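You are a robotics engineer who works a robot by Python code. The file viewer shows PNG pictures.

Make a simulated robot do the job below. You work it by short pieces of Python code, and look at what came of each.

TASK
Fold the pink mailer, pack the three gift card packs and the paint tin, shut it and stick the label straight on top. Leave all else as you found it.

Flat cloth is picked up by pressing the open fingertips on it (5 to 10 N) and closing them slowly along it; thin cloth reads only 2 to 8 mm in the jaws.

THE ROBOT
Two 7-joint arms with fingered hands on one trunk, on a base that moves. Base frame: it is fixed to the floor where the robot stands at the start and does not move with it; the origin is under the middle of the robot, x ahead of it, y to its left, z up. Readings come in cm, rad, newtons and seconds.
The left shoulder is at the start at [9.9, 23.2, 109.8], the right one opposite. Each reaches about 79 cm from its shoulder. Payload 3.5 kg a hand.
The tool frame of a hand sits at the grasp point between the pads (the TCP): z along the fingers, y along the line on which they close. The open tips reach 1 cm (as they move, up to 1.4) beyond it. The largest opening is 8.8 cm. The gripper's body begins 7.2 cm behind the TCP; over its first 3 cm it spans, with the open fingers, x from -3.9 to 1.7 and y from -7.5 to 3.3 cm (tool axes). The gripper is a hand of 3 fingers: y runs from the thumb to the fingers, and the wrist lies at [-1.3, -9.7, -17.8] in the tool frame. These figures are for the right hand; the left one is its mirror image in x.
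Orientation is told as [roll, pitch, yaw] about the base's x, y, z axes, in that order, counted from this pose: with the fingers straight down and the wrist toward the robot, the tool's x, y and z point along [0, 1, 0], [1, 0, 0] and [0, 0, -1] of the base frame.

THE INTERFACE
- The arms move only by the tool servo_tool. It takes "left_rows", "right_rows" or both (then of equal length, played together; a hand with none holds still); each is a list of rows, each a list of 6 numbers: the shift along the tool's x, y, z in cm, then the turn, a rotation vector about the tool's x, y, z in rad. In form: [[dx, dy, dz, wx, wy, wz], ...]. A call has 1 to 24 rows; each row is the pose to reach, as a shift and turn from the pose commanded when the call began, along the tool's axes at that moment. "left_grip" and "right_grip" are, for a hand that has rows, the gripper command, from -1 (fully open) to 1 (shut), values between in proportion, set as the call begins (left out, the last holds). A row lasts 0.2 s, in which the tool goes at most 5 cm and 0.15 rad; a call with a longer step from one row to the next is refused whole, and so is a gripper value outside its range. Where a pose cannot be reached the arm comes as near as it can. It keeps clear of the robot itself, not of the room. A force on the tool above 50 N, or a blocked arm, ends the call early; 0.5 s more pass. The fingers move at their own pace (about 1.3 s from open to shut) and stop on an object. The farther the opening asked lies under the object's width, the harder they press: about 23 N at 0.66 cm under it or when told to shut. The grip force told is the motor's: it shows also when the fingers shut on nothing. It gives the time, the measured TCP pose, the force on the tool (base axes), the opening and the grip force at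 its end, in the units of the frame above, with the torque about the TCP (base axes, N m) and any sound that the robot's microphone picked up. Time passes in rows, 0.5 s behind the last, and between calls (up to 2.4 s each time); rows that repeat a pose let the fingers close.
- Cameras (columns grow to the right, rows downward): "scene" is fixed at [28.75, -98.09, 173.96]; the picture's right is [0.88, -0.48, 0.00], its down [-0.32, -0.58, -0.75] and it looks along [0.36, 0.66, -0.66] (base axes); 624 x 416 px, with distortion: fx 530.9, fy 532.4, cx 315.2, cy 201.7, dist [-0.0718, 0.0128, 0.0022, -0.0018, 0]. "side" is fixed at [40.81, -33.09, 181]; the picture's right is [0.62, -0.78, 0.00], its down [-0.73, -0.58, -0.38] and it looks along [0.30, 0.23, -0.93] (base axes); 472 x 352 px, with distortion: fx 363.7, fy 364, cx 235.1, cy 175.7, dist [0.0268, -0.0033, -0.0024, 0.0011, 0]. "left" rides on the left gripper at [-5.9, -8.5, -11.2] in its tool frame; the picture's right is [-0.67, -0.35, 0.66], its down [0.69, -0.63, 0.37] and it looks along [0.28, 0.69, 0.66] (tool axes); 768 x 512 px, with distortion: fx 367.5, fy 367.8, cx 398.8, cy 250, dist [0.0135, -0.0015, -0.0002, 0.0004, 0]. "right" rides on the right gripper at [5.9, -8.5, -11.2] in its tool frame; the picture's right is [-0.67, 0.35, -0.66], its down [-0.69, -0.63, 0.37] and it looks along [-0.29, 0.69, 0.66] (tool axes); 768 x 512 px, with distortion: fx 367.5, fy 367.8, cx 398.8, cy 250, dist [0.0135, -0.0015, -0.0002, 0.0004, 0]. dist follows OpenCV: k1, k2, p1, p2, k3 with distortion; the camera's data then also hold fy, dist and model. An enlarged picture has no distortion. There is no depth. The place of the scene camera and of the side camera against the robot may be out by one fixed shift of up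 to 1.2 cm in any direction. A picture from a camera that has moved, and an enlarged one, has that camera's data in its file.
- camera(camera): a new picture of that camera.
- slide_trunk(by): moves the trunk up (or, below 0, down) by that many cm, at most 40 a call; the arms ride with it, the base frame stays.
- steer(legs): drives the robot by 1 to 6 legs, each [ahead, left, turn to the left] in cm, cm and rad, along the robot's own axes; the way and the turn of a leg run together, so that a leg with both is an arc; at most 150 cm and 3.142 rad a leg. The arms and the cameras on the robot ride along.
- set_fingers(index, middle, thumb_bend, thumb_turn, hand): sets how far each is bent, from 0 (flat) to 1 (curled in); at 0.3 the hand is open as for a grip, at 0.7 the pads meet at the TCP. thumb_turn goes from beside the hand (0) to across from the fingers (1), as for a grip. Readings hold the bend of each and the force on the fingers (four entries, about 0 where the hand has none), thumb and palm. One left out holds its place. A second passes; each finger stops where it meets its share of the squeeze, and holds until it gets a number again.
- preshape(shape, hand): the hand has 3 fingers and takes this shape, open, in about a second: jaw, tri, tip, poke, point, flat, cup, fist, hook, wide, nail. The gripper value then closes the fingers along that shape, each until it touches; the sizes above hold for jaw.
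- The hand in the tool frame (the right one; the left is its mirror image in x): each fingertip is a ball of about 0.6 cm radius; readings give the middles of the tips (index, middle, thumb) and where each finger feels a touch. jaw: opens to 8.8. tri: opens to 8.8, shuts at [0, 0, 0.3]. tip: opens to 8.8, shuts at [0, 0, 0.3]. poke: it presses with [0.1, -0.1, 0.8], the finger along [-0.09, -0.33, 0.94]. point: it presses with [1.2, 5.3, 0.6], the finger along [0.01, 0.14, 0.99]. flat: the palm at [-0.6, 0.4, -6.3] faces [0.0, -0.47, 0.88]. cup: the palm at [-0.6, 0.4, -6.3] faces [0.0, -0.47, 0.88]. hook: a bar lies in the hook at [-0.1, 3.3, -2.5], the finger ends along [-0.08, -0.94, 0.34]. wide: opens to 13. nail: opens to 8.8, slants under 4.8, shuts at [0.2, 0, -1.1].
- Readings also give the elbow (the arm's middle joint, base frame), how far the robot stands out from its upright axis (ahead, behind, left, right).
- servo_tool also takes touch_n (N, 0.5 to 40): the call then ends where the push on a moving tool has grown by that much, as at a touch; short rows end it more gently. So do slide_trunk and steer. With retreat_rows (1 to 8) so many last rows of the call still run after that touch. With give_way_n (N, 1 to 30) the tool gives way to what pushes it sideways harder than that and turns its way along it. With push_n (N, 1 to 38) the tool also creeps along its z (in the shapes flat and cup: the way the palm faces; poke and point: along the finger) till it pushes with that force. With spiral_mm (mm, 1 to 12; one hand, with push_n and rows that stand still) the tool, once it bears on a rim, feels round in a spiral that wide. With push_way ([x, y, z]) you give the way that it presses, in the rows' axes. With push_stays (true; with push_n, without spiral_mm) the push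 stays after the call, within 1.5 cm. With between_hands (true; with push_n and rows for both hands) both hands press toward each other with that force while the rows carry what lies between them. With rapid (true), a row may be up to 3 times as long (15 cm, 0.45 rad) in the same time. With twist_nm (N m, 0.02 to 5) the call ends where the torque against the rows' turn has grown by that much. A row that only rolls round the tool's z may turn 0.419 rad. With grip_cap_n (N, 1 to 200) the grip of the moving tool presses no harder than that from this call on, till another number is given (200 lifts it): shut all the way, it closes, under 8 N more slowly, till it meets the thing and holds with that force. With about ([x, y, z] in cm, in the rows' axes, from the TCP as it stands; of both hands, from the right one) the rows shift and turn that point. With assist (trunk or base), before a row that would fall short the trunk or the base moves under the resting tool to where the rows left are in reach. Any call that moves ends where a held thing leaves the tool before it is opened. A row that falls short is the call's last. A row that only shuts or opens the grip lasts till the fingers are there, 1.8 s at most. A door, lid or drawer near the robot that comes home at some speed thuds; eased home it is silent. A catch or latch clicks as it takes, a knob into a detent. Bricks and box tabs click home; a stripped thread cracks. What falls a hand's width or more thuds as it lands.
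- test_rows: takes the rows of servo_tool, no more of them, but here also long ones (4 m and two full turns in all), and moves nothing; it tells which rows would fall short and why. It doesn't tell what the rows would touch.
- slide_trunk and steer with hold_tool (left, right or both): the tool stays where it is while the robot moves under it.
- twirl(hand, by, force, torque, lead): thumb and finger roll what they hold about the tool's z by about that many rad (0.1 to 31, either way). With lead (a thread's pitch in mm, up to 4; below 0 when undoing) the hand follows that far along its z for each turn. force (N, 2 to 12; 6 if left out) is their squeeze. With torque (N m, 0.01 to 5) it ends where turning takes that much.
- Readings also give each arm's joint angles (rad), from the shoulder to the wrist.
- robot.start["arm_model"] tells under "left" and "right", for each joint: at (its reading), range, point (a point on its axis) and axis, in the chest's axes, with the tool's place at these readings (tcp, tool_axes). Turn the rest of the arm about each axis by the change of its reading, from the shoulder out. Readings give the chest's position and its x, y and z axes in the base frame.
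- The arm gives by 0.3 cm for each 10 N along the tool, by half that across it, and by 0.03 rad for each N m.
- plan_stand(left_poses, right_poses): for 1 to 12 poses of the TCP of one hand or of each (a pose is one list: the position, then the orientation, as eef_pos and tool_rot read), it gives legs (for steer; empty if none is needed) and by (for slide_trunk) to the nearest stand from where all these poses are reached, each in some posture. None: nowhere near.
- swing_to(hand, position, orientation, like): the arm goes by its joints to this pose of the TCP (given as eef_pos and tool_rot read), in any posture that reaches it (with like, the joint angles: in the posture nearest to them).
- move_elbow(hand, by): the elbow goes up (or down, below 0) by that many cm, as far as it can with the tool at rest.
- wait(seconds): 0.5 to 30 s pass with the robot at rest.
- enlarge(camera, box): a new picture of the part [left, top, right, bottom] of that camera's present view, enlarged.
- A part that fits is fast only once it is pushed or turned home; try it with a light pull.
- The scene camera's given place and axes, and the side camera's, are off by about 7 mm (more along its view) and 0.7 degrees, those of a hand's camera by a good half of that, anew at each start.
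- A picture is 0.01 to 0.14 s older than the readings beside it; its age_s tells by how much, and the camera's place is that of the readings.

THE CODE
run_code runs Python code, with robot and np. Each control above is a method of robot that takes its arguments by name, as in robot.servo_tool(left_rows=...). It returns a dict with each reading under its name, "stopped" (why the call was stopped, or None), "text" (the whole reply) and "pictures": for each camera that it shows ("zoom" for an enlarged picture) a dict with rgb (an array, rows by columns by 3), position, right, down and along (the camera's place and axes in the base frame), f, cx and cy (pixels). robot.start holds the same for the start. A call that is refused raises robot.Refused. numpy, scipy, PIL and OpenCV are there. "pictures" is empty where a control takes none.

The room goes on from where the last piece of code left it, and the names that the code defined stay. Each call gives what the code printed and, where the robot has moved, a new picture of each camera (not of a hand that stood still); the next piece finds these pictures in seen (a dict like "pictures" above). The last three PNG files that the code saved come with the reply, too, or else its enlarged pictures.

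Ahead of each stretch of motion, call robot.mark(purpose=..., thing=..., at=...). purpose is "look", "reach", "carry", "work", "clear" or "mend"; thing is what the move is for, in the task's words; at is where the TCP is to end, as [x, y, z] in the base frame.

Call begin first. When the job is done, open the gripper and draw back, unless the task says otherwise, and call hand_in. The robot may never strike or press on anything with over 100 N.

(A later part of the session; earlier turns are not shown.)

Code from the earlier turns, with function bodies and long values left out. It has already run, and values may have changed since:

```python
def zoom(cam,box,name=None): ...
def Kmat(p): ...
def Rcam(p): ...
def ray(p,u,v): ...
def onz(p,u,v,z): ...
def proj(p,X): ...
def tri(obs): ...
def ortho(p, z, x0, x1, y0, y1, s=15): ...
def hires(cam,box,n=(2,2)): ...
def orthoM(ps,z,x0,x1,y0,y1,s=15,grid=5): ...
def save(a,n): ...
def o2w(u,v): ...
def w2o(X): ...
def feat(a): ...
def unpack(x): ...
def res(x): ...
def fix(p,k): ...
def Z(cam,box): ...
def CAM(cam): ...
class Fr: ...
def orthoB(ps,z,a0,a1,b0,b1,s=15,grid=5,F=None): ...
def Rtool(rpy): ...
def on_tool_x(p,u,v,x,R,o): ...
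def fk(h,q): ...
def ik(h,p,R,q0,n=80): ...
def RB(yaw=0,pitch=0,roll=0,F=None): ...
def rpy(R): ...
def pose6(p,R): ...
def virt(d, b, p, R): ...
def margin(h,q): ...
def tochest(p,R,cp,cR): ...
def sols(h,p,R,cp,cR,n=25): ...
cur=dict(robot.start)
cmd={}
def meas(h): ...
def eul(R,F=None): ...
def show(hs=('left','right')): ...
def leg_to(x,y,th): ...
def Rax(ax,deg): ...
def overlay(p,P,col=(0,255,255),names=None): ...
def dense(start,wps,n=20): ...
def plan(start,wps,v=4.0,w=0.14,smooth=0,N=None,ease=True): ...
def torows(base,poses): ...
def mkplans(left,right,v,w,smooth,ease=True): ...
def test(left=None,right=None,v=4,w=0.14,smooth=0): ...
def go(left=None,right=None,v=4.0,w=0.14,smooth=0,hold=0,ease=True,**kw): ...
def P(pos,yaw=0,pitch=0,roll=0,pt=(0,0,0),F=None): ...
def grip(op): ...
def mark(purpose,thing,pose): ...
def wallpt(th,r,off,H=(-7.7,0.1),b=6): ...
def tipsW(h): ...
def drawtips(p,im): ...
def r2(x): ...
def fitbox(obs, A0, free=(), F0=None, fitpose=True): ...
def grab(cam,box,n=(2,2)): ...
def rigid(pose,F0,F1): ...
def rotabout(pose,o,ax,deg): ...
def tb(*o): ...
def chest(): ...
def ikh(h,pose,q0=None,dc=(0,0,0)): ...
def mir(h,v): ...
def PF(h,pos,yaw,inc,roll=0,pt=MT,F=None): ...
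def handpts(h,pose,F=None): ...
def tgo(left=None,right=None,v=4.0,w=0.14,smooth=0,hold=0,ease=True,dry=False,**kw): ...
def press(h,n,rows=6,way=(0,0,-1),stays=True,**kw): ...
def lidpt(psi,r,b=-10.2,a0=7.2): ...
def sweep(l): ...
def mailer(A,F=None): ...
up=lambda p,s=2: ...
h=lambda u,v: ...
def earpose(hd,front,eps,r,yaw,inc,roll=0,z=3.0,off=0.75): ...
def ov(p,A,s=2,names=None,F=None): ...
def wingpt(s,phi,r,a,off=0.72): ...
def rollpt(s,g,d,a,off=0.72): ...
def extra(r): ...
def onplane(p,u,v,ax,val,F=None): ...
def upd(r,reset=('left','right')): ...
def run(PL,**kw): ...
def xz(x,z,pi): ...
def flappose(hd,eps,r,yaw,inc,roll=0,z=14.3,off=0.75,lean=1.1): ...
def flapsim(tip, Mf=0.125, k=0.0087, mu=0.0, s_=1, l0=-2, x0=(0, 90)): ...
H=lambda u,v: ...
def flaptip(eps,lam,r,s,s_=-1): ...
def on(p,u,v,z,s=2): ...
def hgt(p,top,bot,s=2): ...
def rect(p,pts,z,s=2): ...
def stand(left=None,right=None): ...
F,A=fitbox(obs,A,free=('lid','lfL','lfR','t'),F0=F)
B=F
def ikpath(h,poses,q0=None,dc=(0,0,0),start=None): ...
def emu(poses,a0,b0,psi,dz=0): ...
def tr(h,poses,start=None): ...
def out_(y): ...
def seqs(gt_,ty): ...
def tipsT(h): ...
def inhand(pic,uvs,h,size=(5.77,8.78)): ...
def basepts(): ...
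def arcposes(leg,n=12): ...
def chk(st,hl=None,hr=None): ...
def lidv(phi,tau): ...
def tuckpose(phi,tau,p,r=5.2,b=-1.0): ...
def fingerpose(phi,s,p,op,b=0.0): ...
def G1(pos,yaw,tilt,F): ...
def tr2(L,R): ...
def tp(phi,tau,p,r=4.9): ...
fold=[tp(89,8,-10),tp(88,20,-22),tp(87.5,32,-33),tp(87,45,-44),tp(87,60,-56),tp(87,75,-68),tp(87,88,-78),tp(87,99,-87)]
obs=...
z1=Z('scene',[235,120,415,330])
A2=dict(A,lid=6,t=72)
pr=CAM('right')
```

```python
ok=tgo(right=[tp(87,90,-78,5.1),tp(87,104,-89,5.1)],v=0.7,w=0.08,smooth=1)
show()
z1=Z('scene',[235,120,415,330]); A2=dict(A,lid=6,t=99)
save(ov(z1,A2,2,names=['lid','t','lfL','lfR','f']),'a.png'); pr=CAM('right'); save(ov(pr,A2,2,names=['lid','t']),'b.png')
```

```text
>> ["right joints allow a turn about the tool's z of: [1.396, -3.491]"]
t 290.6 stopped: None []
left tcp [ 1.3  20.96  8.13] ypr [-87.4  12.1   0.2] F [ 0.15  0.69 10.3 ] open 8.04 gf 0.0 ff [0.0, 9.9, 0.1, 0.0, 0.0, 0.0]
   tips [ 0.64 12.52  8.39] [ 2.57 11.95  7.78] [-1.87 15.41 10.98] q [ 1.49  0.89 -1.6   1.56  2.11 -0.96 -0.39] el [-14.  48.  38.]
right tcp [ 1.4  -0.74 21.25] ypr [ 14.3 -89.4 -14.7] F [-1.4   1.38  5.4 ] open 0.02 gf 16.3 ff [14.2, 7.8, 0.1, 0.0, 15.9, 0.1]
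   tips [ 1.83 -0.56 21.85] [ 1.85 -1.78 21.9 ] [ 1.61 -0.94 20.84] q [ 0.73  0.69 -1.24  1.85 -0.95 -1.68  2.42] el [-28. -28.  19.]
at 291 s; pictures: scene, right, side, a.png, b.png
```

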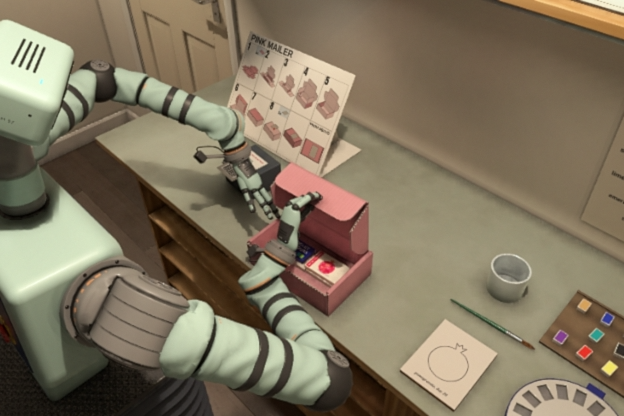

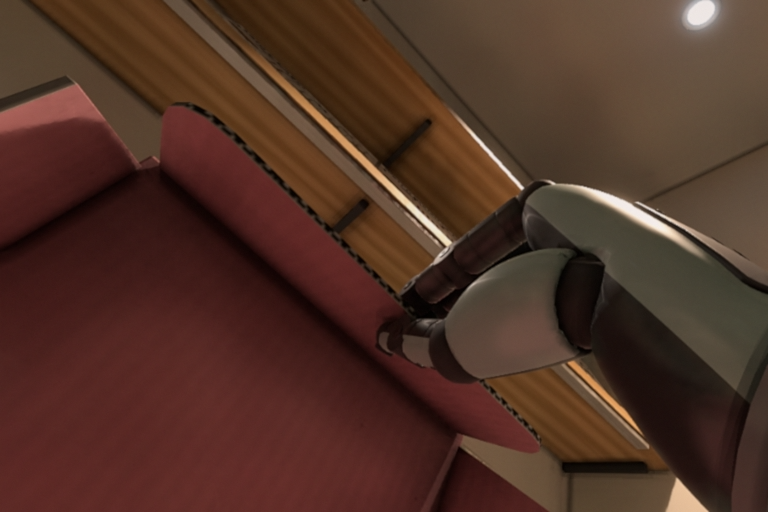

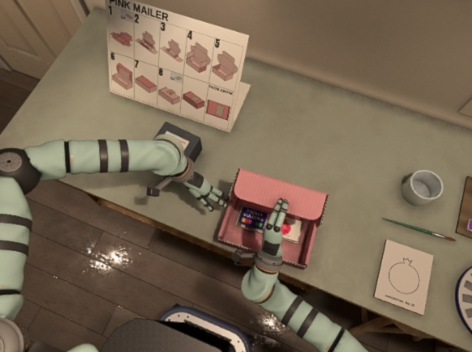

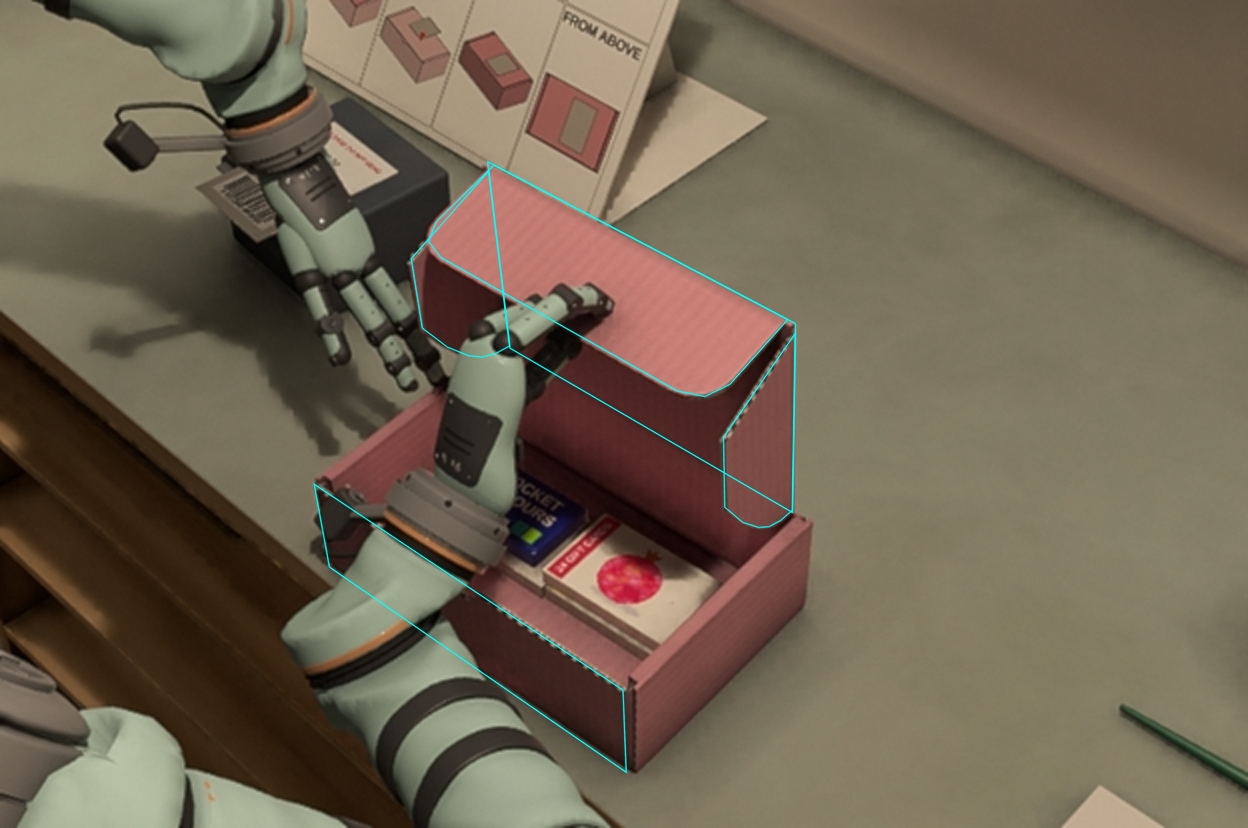

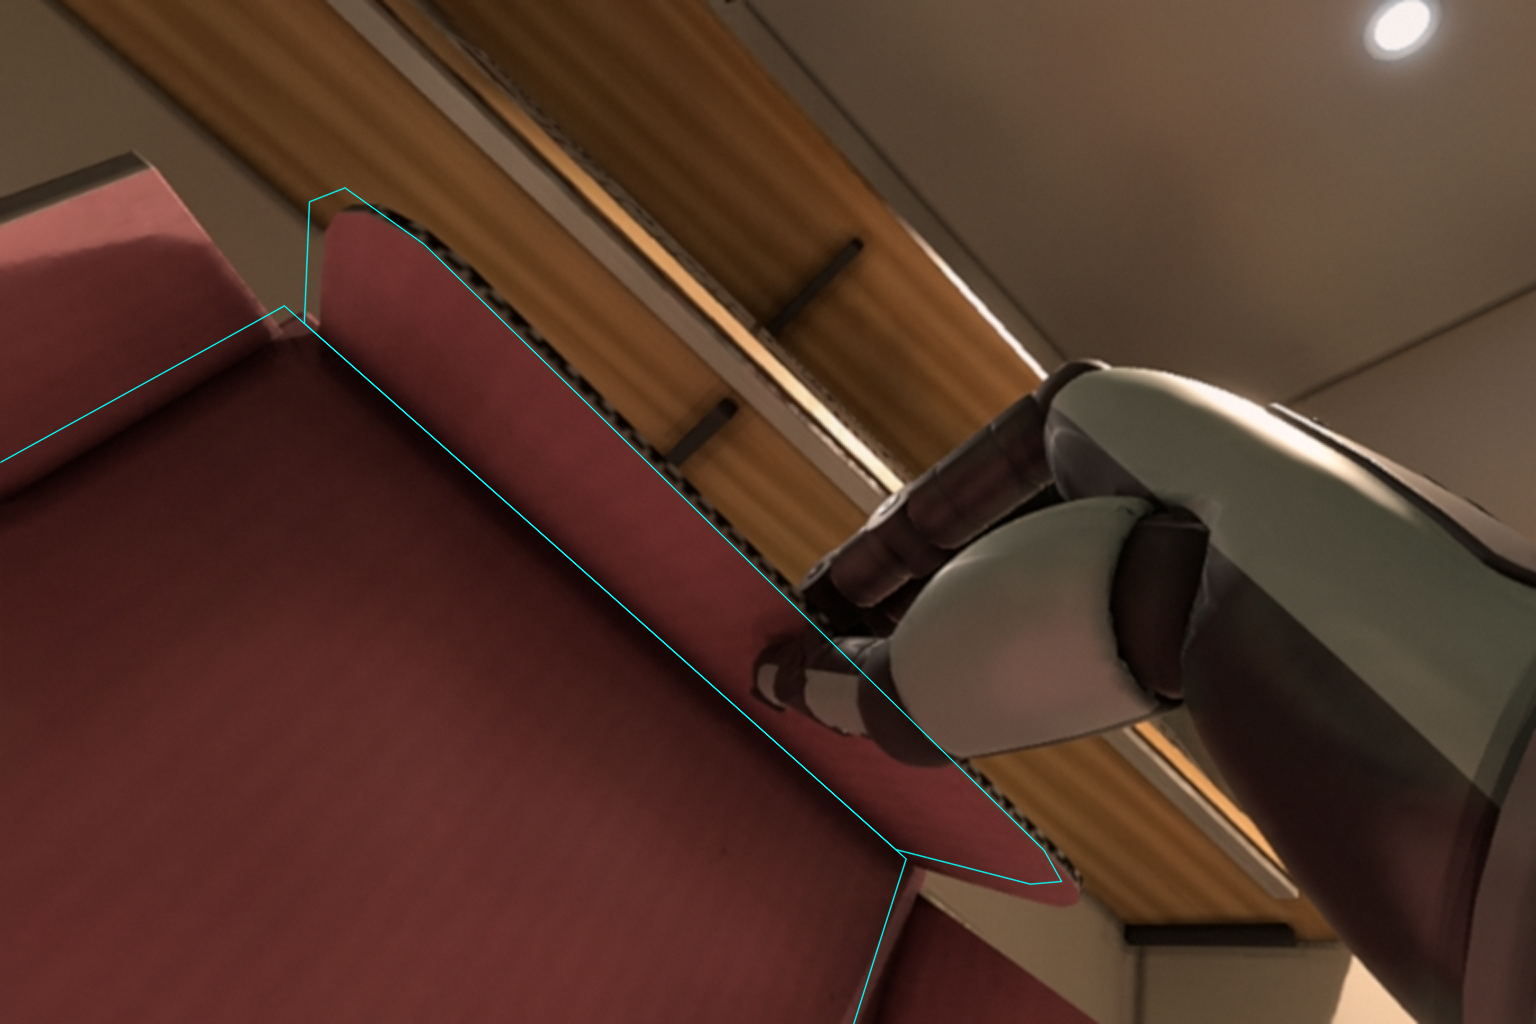

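```python
cmd['right']=meas('right')
def FP(a,z,p,op=8.8,b=0.0): return P([a,b,z],0,p,pt=(0,op/2+0.62,0.28))
bb=2.0
over=[FP(2.6,26.7,-84,b=-0.5),FP(4.6,27,-60,b=0),FP(7.1,26,-35,b=0.7),FP(9.0,24.2,-10,b=1.4),FP(9.1,21.8,8,b=bb),FP(8.8,20.6,15,b=bb)]
arc1=[fingerpose(f,s,p,8.8,bb) for f,s,p in [(82,13,15),(72,12.8,15),(61,12.5,14),(50,12.3,13)]]
arc2=[fingerpose(f,s,p,6.3,bb) for f,s,p in [(42,12.2,7),(33,12.1,-2)]]
push=[fingerpose(31,11.2,-11,6.3,bb),fingerpose(29.5,9.8,-19.5,6.3,bb)]
low=[fingerpose(25,9.8,-23.5,6.3,bb),fingerpose(21,10,-26,6.3,bb),fingerpose(17,11,-5,6.3,bb),fingerpose(0,12,5,6.3,bb)]
print(tr('right',over+arc1+arc2+push+low))
tgo(right=over+arc1,v=2,w=0.13,smooth=1,dry=True)
o=ikpath('right',over+arc1+arc2+push+low)
for q,e in o[::4]+o[-1:]: print(q.round(2),round(e,3))
```

```text
every row is in reach
20 rows; every row is in reach
[ 0.75  0.7  -1.22  1.9  -0.87 -1.65  2.36] 0.0
[ 0.77  0.74 -1.14  2.1  -0.5  -1.58  2.09] 0.0
[ 0.81  0.73 -1.    2.2  -0.05 -1.64  1.86] 0.0
[ 0.88  0.68 -0.84  2.2   0.43 -1.78  1.72] 0.0
[ 0.97  0.6  -0.7   2.09  0.86 -1.97  1.67] 0.0
[ 1.08  0.53 -0.62  1.9   1.24 -2.16  1.68] 0.0
[ 1.19  0.49 -0.61  1.66  1.56 -2.3   1.72] 0.0
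[ 1.16  0.56 -0.68  1.79  1.78 -2.4   1.92] 0.0
[ 0.96  0.57 -0.72  2.07  1.5  -2.35  1.97] 0.0
[ 0.79  0.59 -0.84  2.22  0.94 -2.12  1.86] 0.0
[ 0.71  0.65 -1.06  2.21  0.37 -1.83  1.88] 0.0
[ 0.73  0.6  -0.89  2.21  0.81 -2.03  1.83] 0.0
[ 0.73  0.54 -0.81  2.13  1.15 -2.18  1.85] 0.0
[ 0.73  0.54 -0.81  2.13  1.15 -2.18  1.85] 0.0
at 291 s; pictures: scene, side
```

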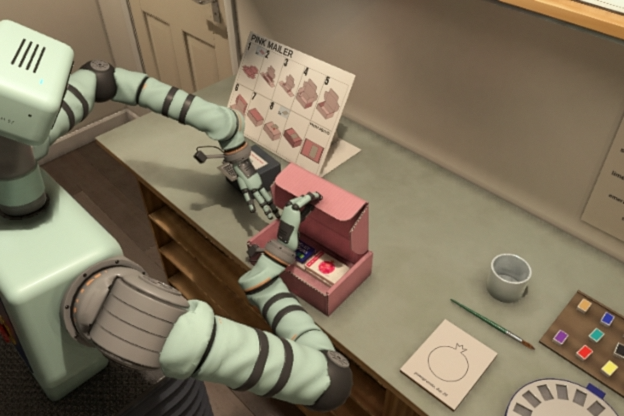

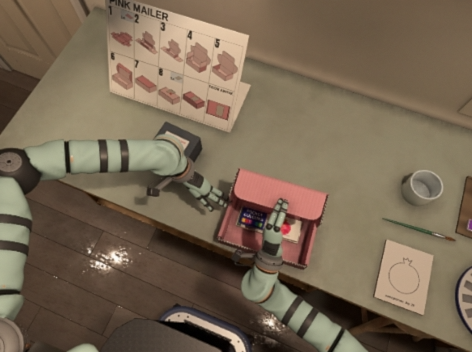

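```python
cmd['right']=tp(87,104,-89,5.1)
mark('reach','lid of the pink mailer',over[-1])
PL,n=mkplans(None,over,2.2,0.13,1)
p0,R0=cmd['right']; pre=[(p0+np.array([0,0,dz]),R0) for dz in (0.1,0.3,0.5,0.7)]
cmd0=cmd['right']; cmd['right']=pre[-1]; PL,n=mkplans(None,over,2.2,0.13,1); cmd['right']=cmd0
r=run({'right':pre+PL['right']},rg=-1)
show()
z1=Z('scene',[235,120,415,330]); A2=dict(A,lid=3,t=62)
save(ov(z1,A2,2,names=['lid','t','lfL','lfR','f']),'a.png'); pr=CAM('right'); save(ov(pr,A2,2,names=['lid','t']),'b.png'); pl=CAM('left'); save(ov(pl,A2,2,names=['lid','t','lfL']),'c.png')
```

```text
>> ["right joints allow a turn about the tool's z of: [1.396, -2.094]"]
t 295.6 stopped: None []
left tcp [ 1.32 21.02  8.1 ] ypr [-87.7  12.2   0.1] F [0.55 2.89 9.2 ] open 8.04 gf 0.2 ff [0.1, 9.9, 0.1, 0.1, 0.1, 0.0]
   tips [ 0.62 12.58  8.36] [ 2.54 12.    7.74] [-1.88 15.48 10.95] q [ 1.49  0.89 -1.6   1.57  2.11 -0.96 -0.38] el [-14.  48.  38.]
right tcp [ 4.01  1.84 22.07] ypr [-0.2 15.   0. ] F [-0.33  0.55 -0.4 ] open 8.2 gf 0.2 ff [0.1, 0.1, 0.1, 0.0, 0.1, 0.0]
   tips [ 8.84  2.3  20.56] [ 8.78  0.93 20.46] [-0.88  1.86 23.29] q [ 1.21  0.48 -0.6   1.59  1.69 -2.38  1.77] el [-17. -19.  29.]
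at 297 s; pictures: scene, right, side, a.png, b.png, c.png
```

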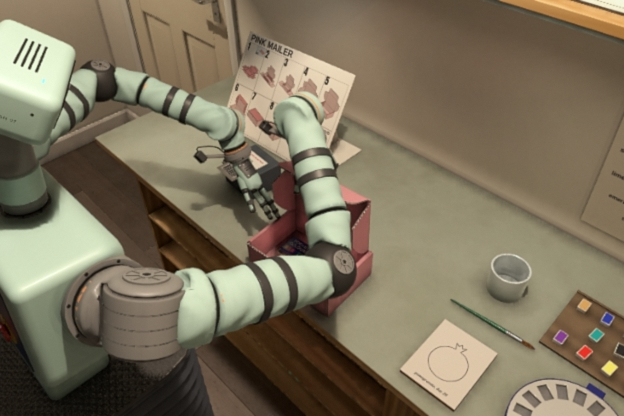

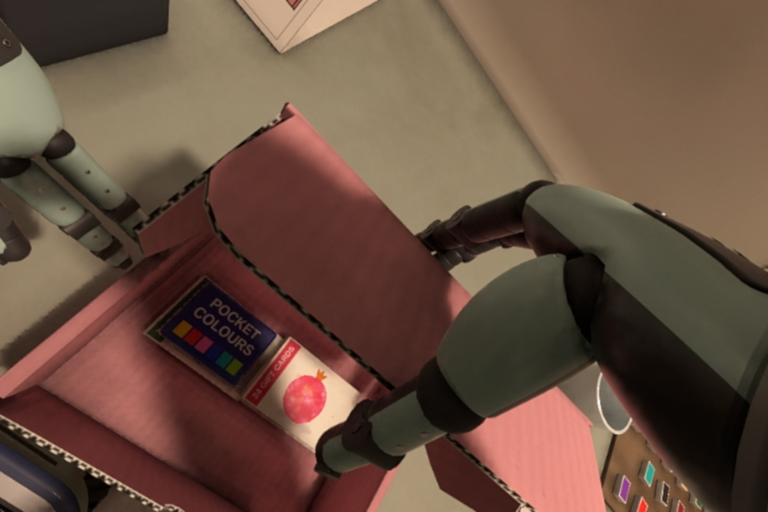

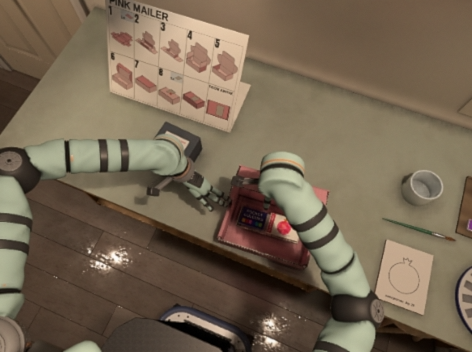

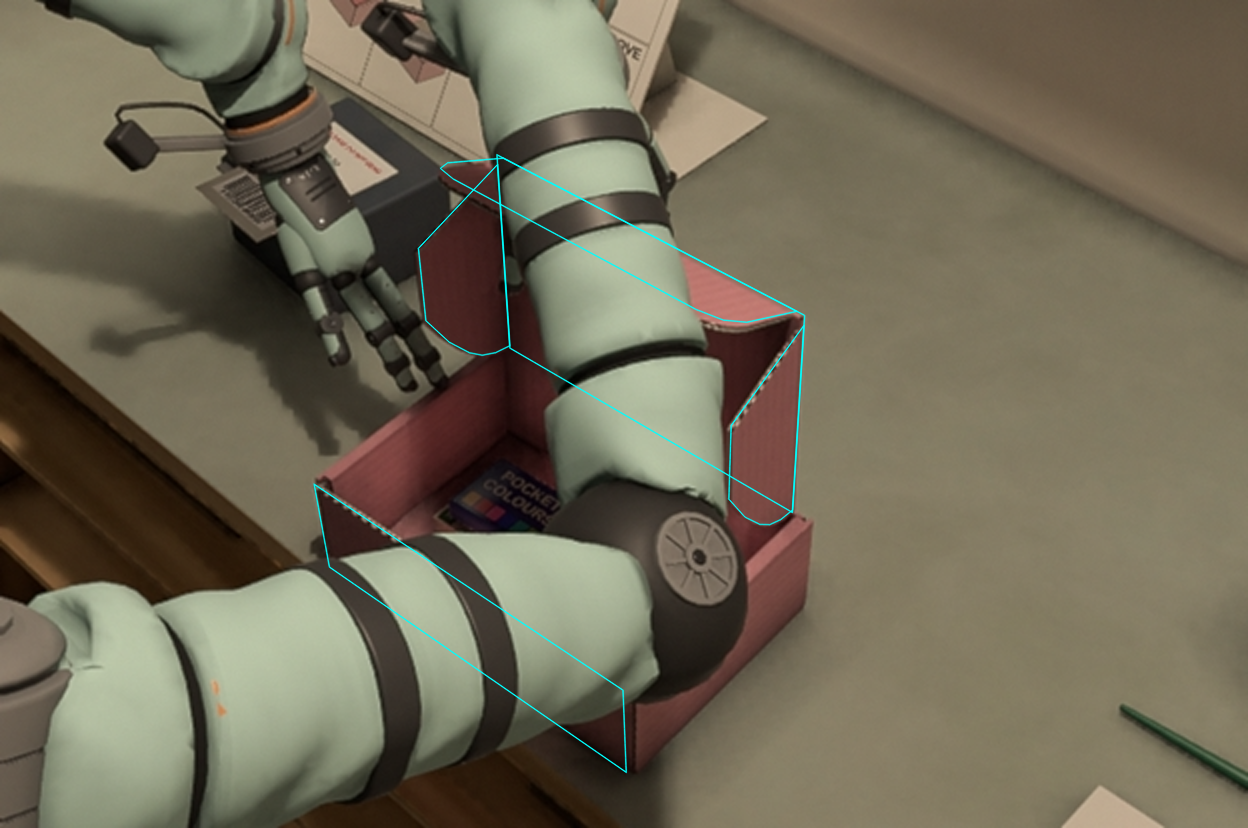

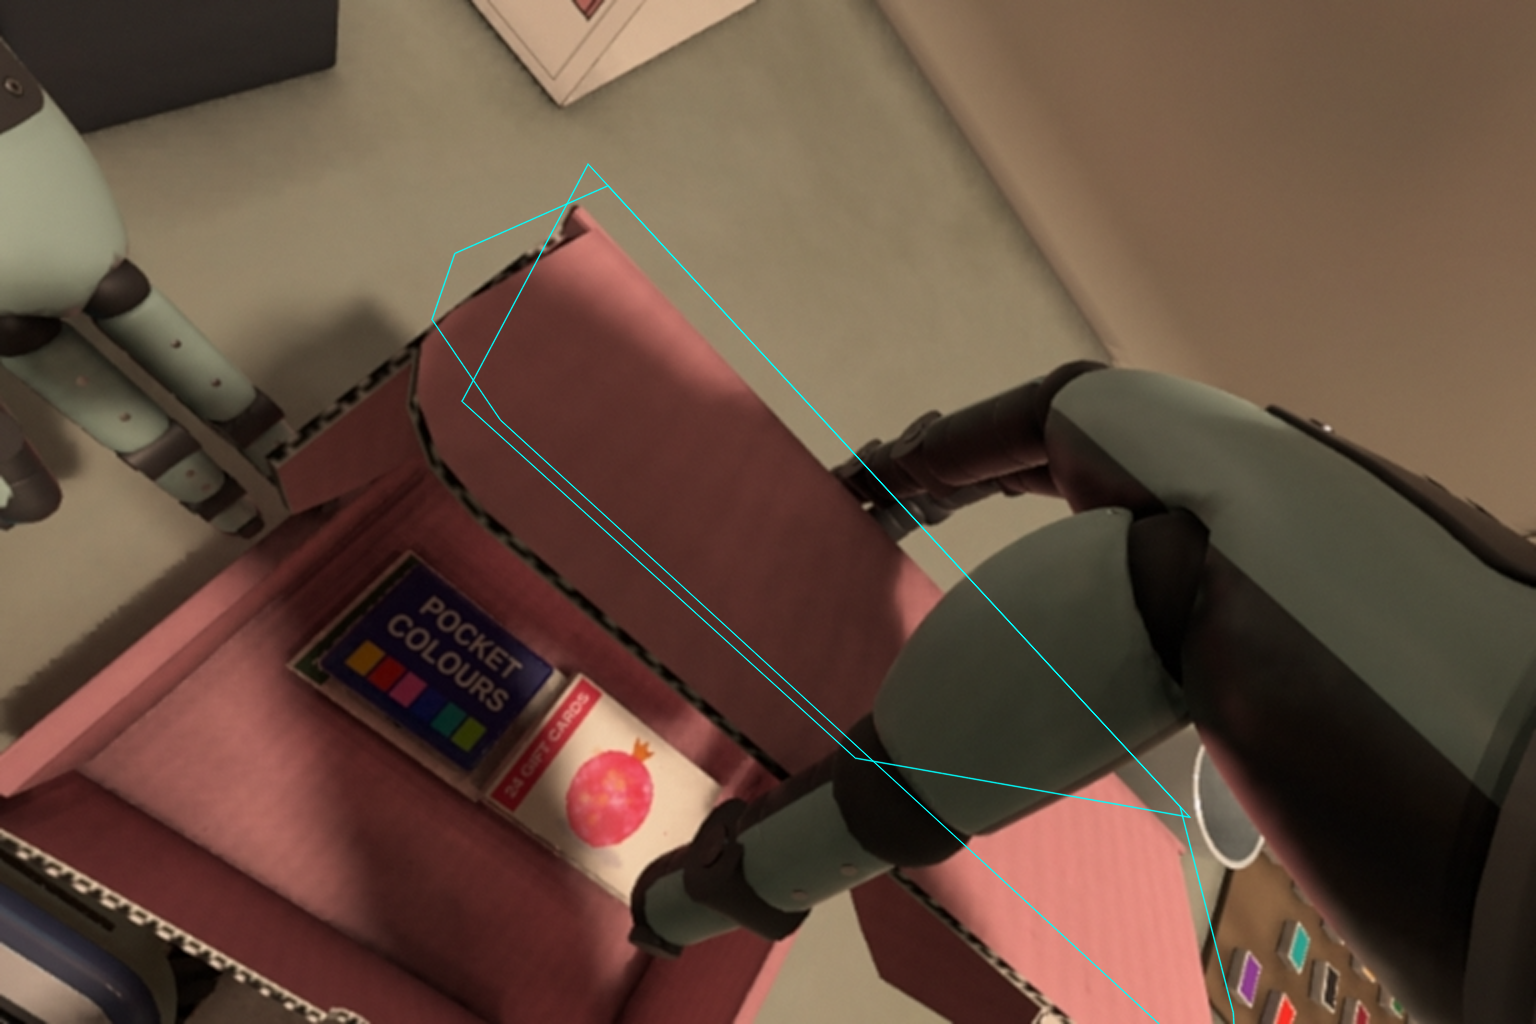

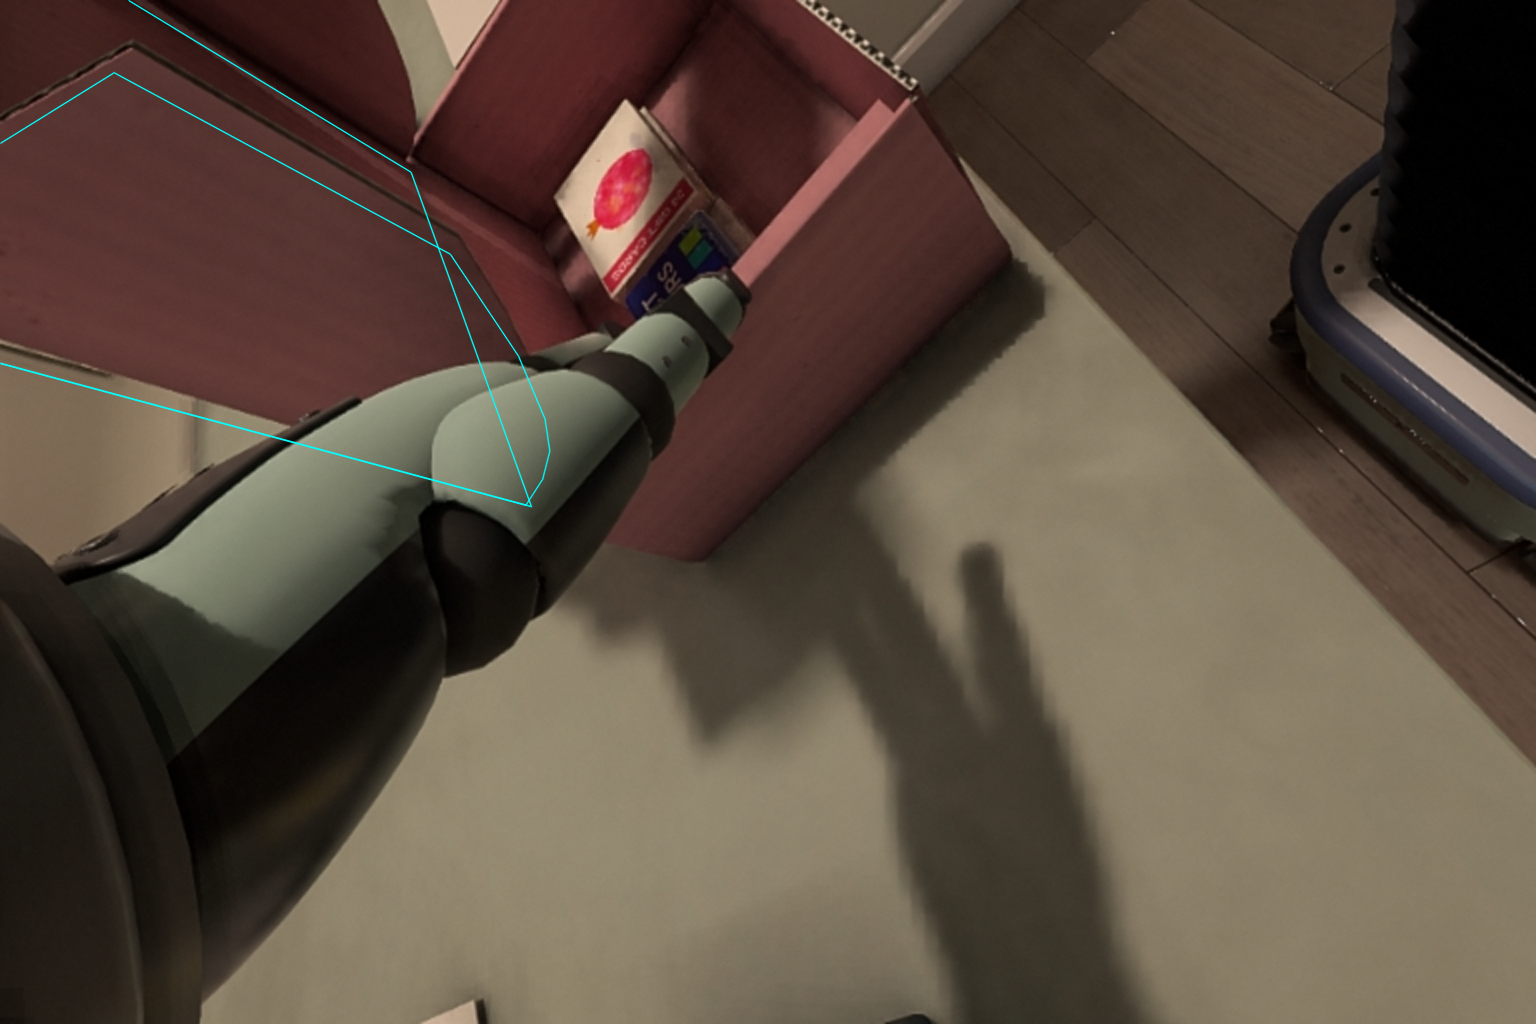

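```python
p,R=meas('left'); tch=cur['left_touch'][1]; tip=np.array(cur['left_fingertips'][1])
print(B.l(p+R@np.array(tch)).round(2),B.l(p+R@tip).round(2))
z2=Z('side',[205,180,245,220]); save(up(z2,2),'a.png'); zr=Z('right',[60,190,200,310]); save(up(zr,2),'b.png')
obs=[(pr,H(573,208),'lid',2),(pr,H(1183,850),'lid',3),(pr,H(500,535),'t',(4,5)),(pr,H(700,700),'t',(4,5)),(pr,H(1000,980),'t',(4,5)),(pr,H(272,460),'lfL',6),(pr,H(100,897),'f',(2,3)),(pr,H(280,997),'f',(2,3)),(z1,H(315,483),'f',2),(z1,H(803,318),'lid',3),(z1,H(730,430),'lfR',6),(z1,H(420,250),'lfL',6),(z1,H(810,520),'sR',2)]
F,A2=fitbox(obs,A2,free=('lid','t','lfL','lfR'))
```

```text
[ 2.42 11.62  7.56] [ 2.54 12.    7.74]
pose in T [9.21 0.68] 4.6 {'lid': 4.6, 't': 67.7, 'lfL': 87.8, 'lfR': 88.7} rms 0.149
at 299 s; pictures: a.png, b.png
```

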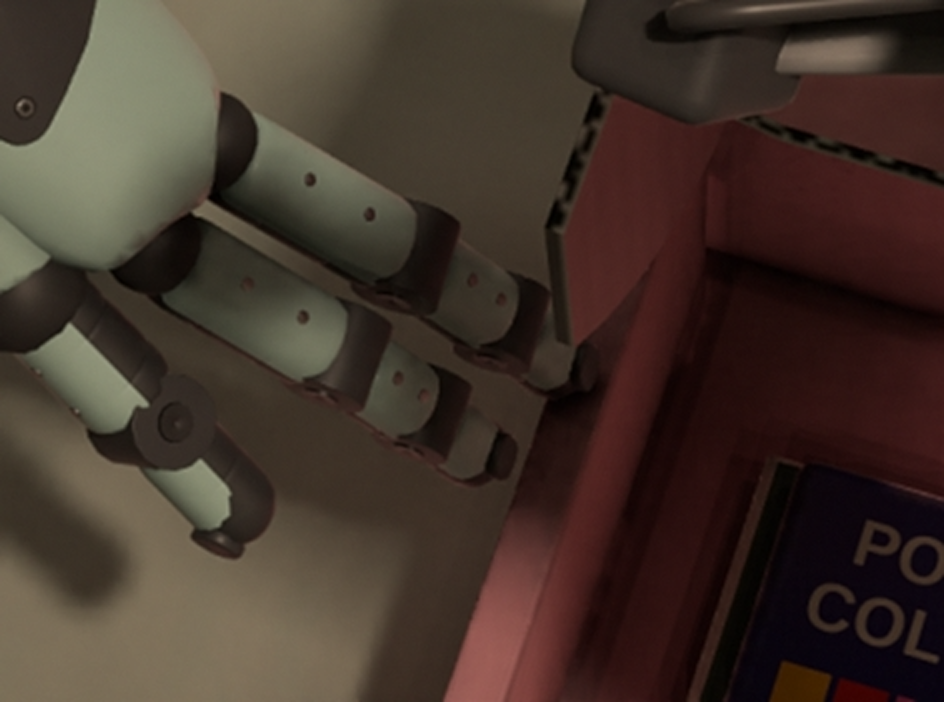

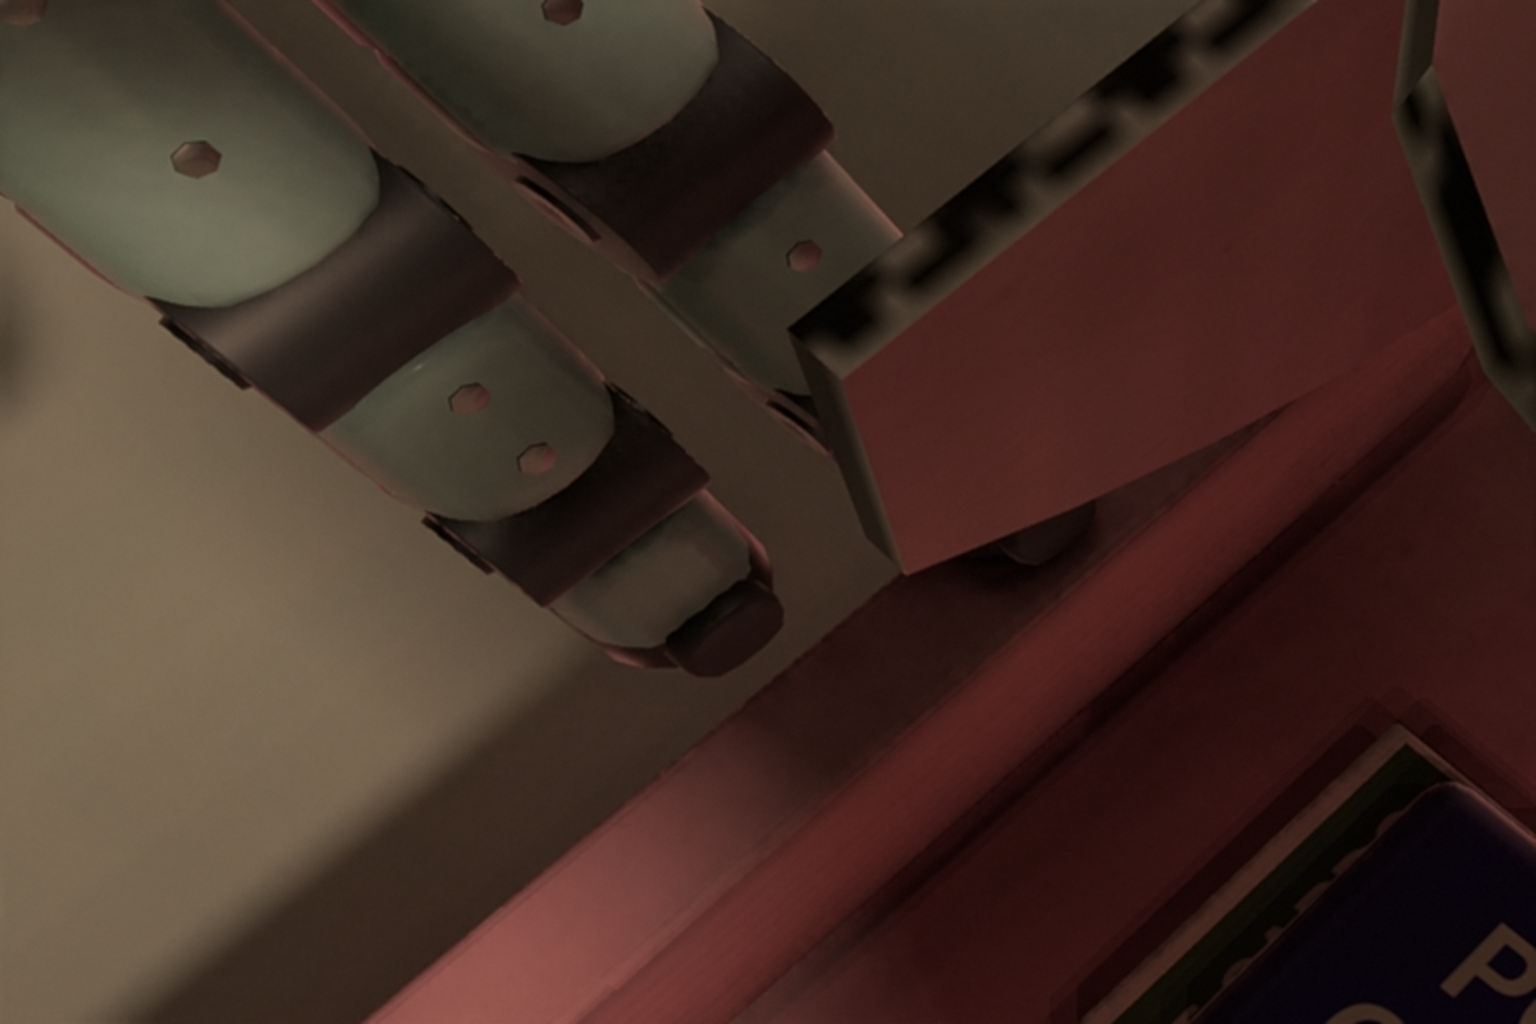

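```python
mark('work','lid of the pink mailer',low[-1])
ok=tgo(right=arc1,v=1.3,w=0.1,smooth=1)
show()
z1=Z('scene',[235,150,400,330]); A2=dict(A,lid=42,t=66,lfL=88,lfR=88)
save(ov(z1,A2,2,names=['lid','t','lfL','lfR','f']),'a.png'); pr=CAM('right'); save(ov(pr,A2,2,names=['lid','t','f']),'b.png'); pl=CAM('left'); save(ov(pl,A2,2,names=['lid','t','lfL']),'c.png')
```

```text
>> ["right joints allow a turn about the tool's z of: [1.571, -2.269]"]
t 301.8 stopped: None []
left tcp [ 1.33 21.03  8.09] ypr [-87.6  12.2   0.1] F [-0.14  3.04  9.5 ] open 8.04 gf 0.1 ff [0.0, 10.7, 0.0, 0.1, 0.0, 0.0]
   tips [ 0.65 12.59  8.35] [ 2.57 12.01  7.73] [-1.85 15.48 10.94] q [ 1.49  0.89 -1.6   1.57  2.11 -0.96 -0.39] el [-14.  48.  38.]
right tcp [-4.23  1.98 18.65] ypr [-0.3 12.8 -0.2] F [ 0.5  -0.08  2.8 ] open 8.16 gf 0.0 ff [0.7, 1.6, 0.1, 0.1, 0.0, 0.0]
   tips [ 0.49  2.45 17.44] [ 0.51  1.05 17.25] [-9.16  2.01 19.68] q [ 1.08  0.59 -0.72  2.    1.76 -2.43  2.07] el [-19. -24.  26.]
at 302 s; pictures: scene, right, side, a.png, b.png, c.png
```

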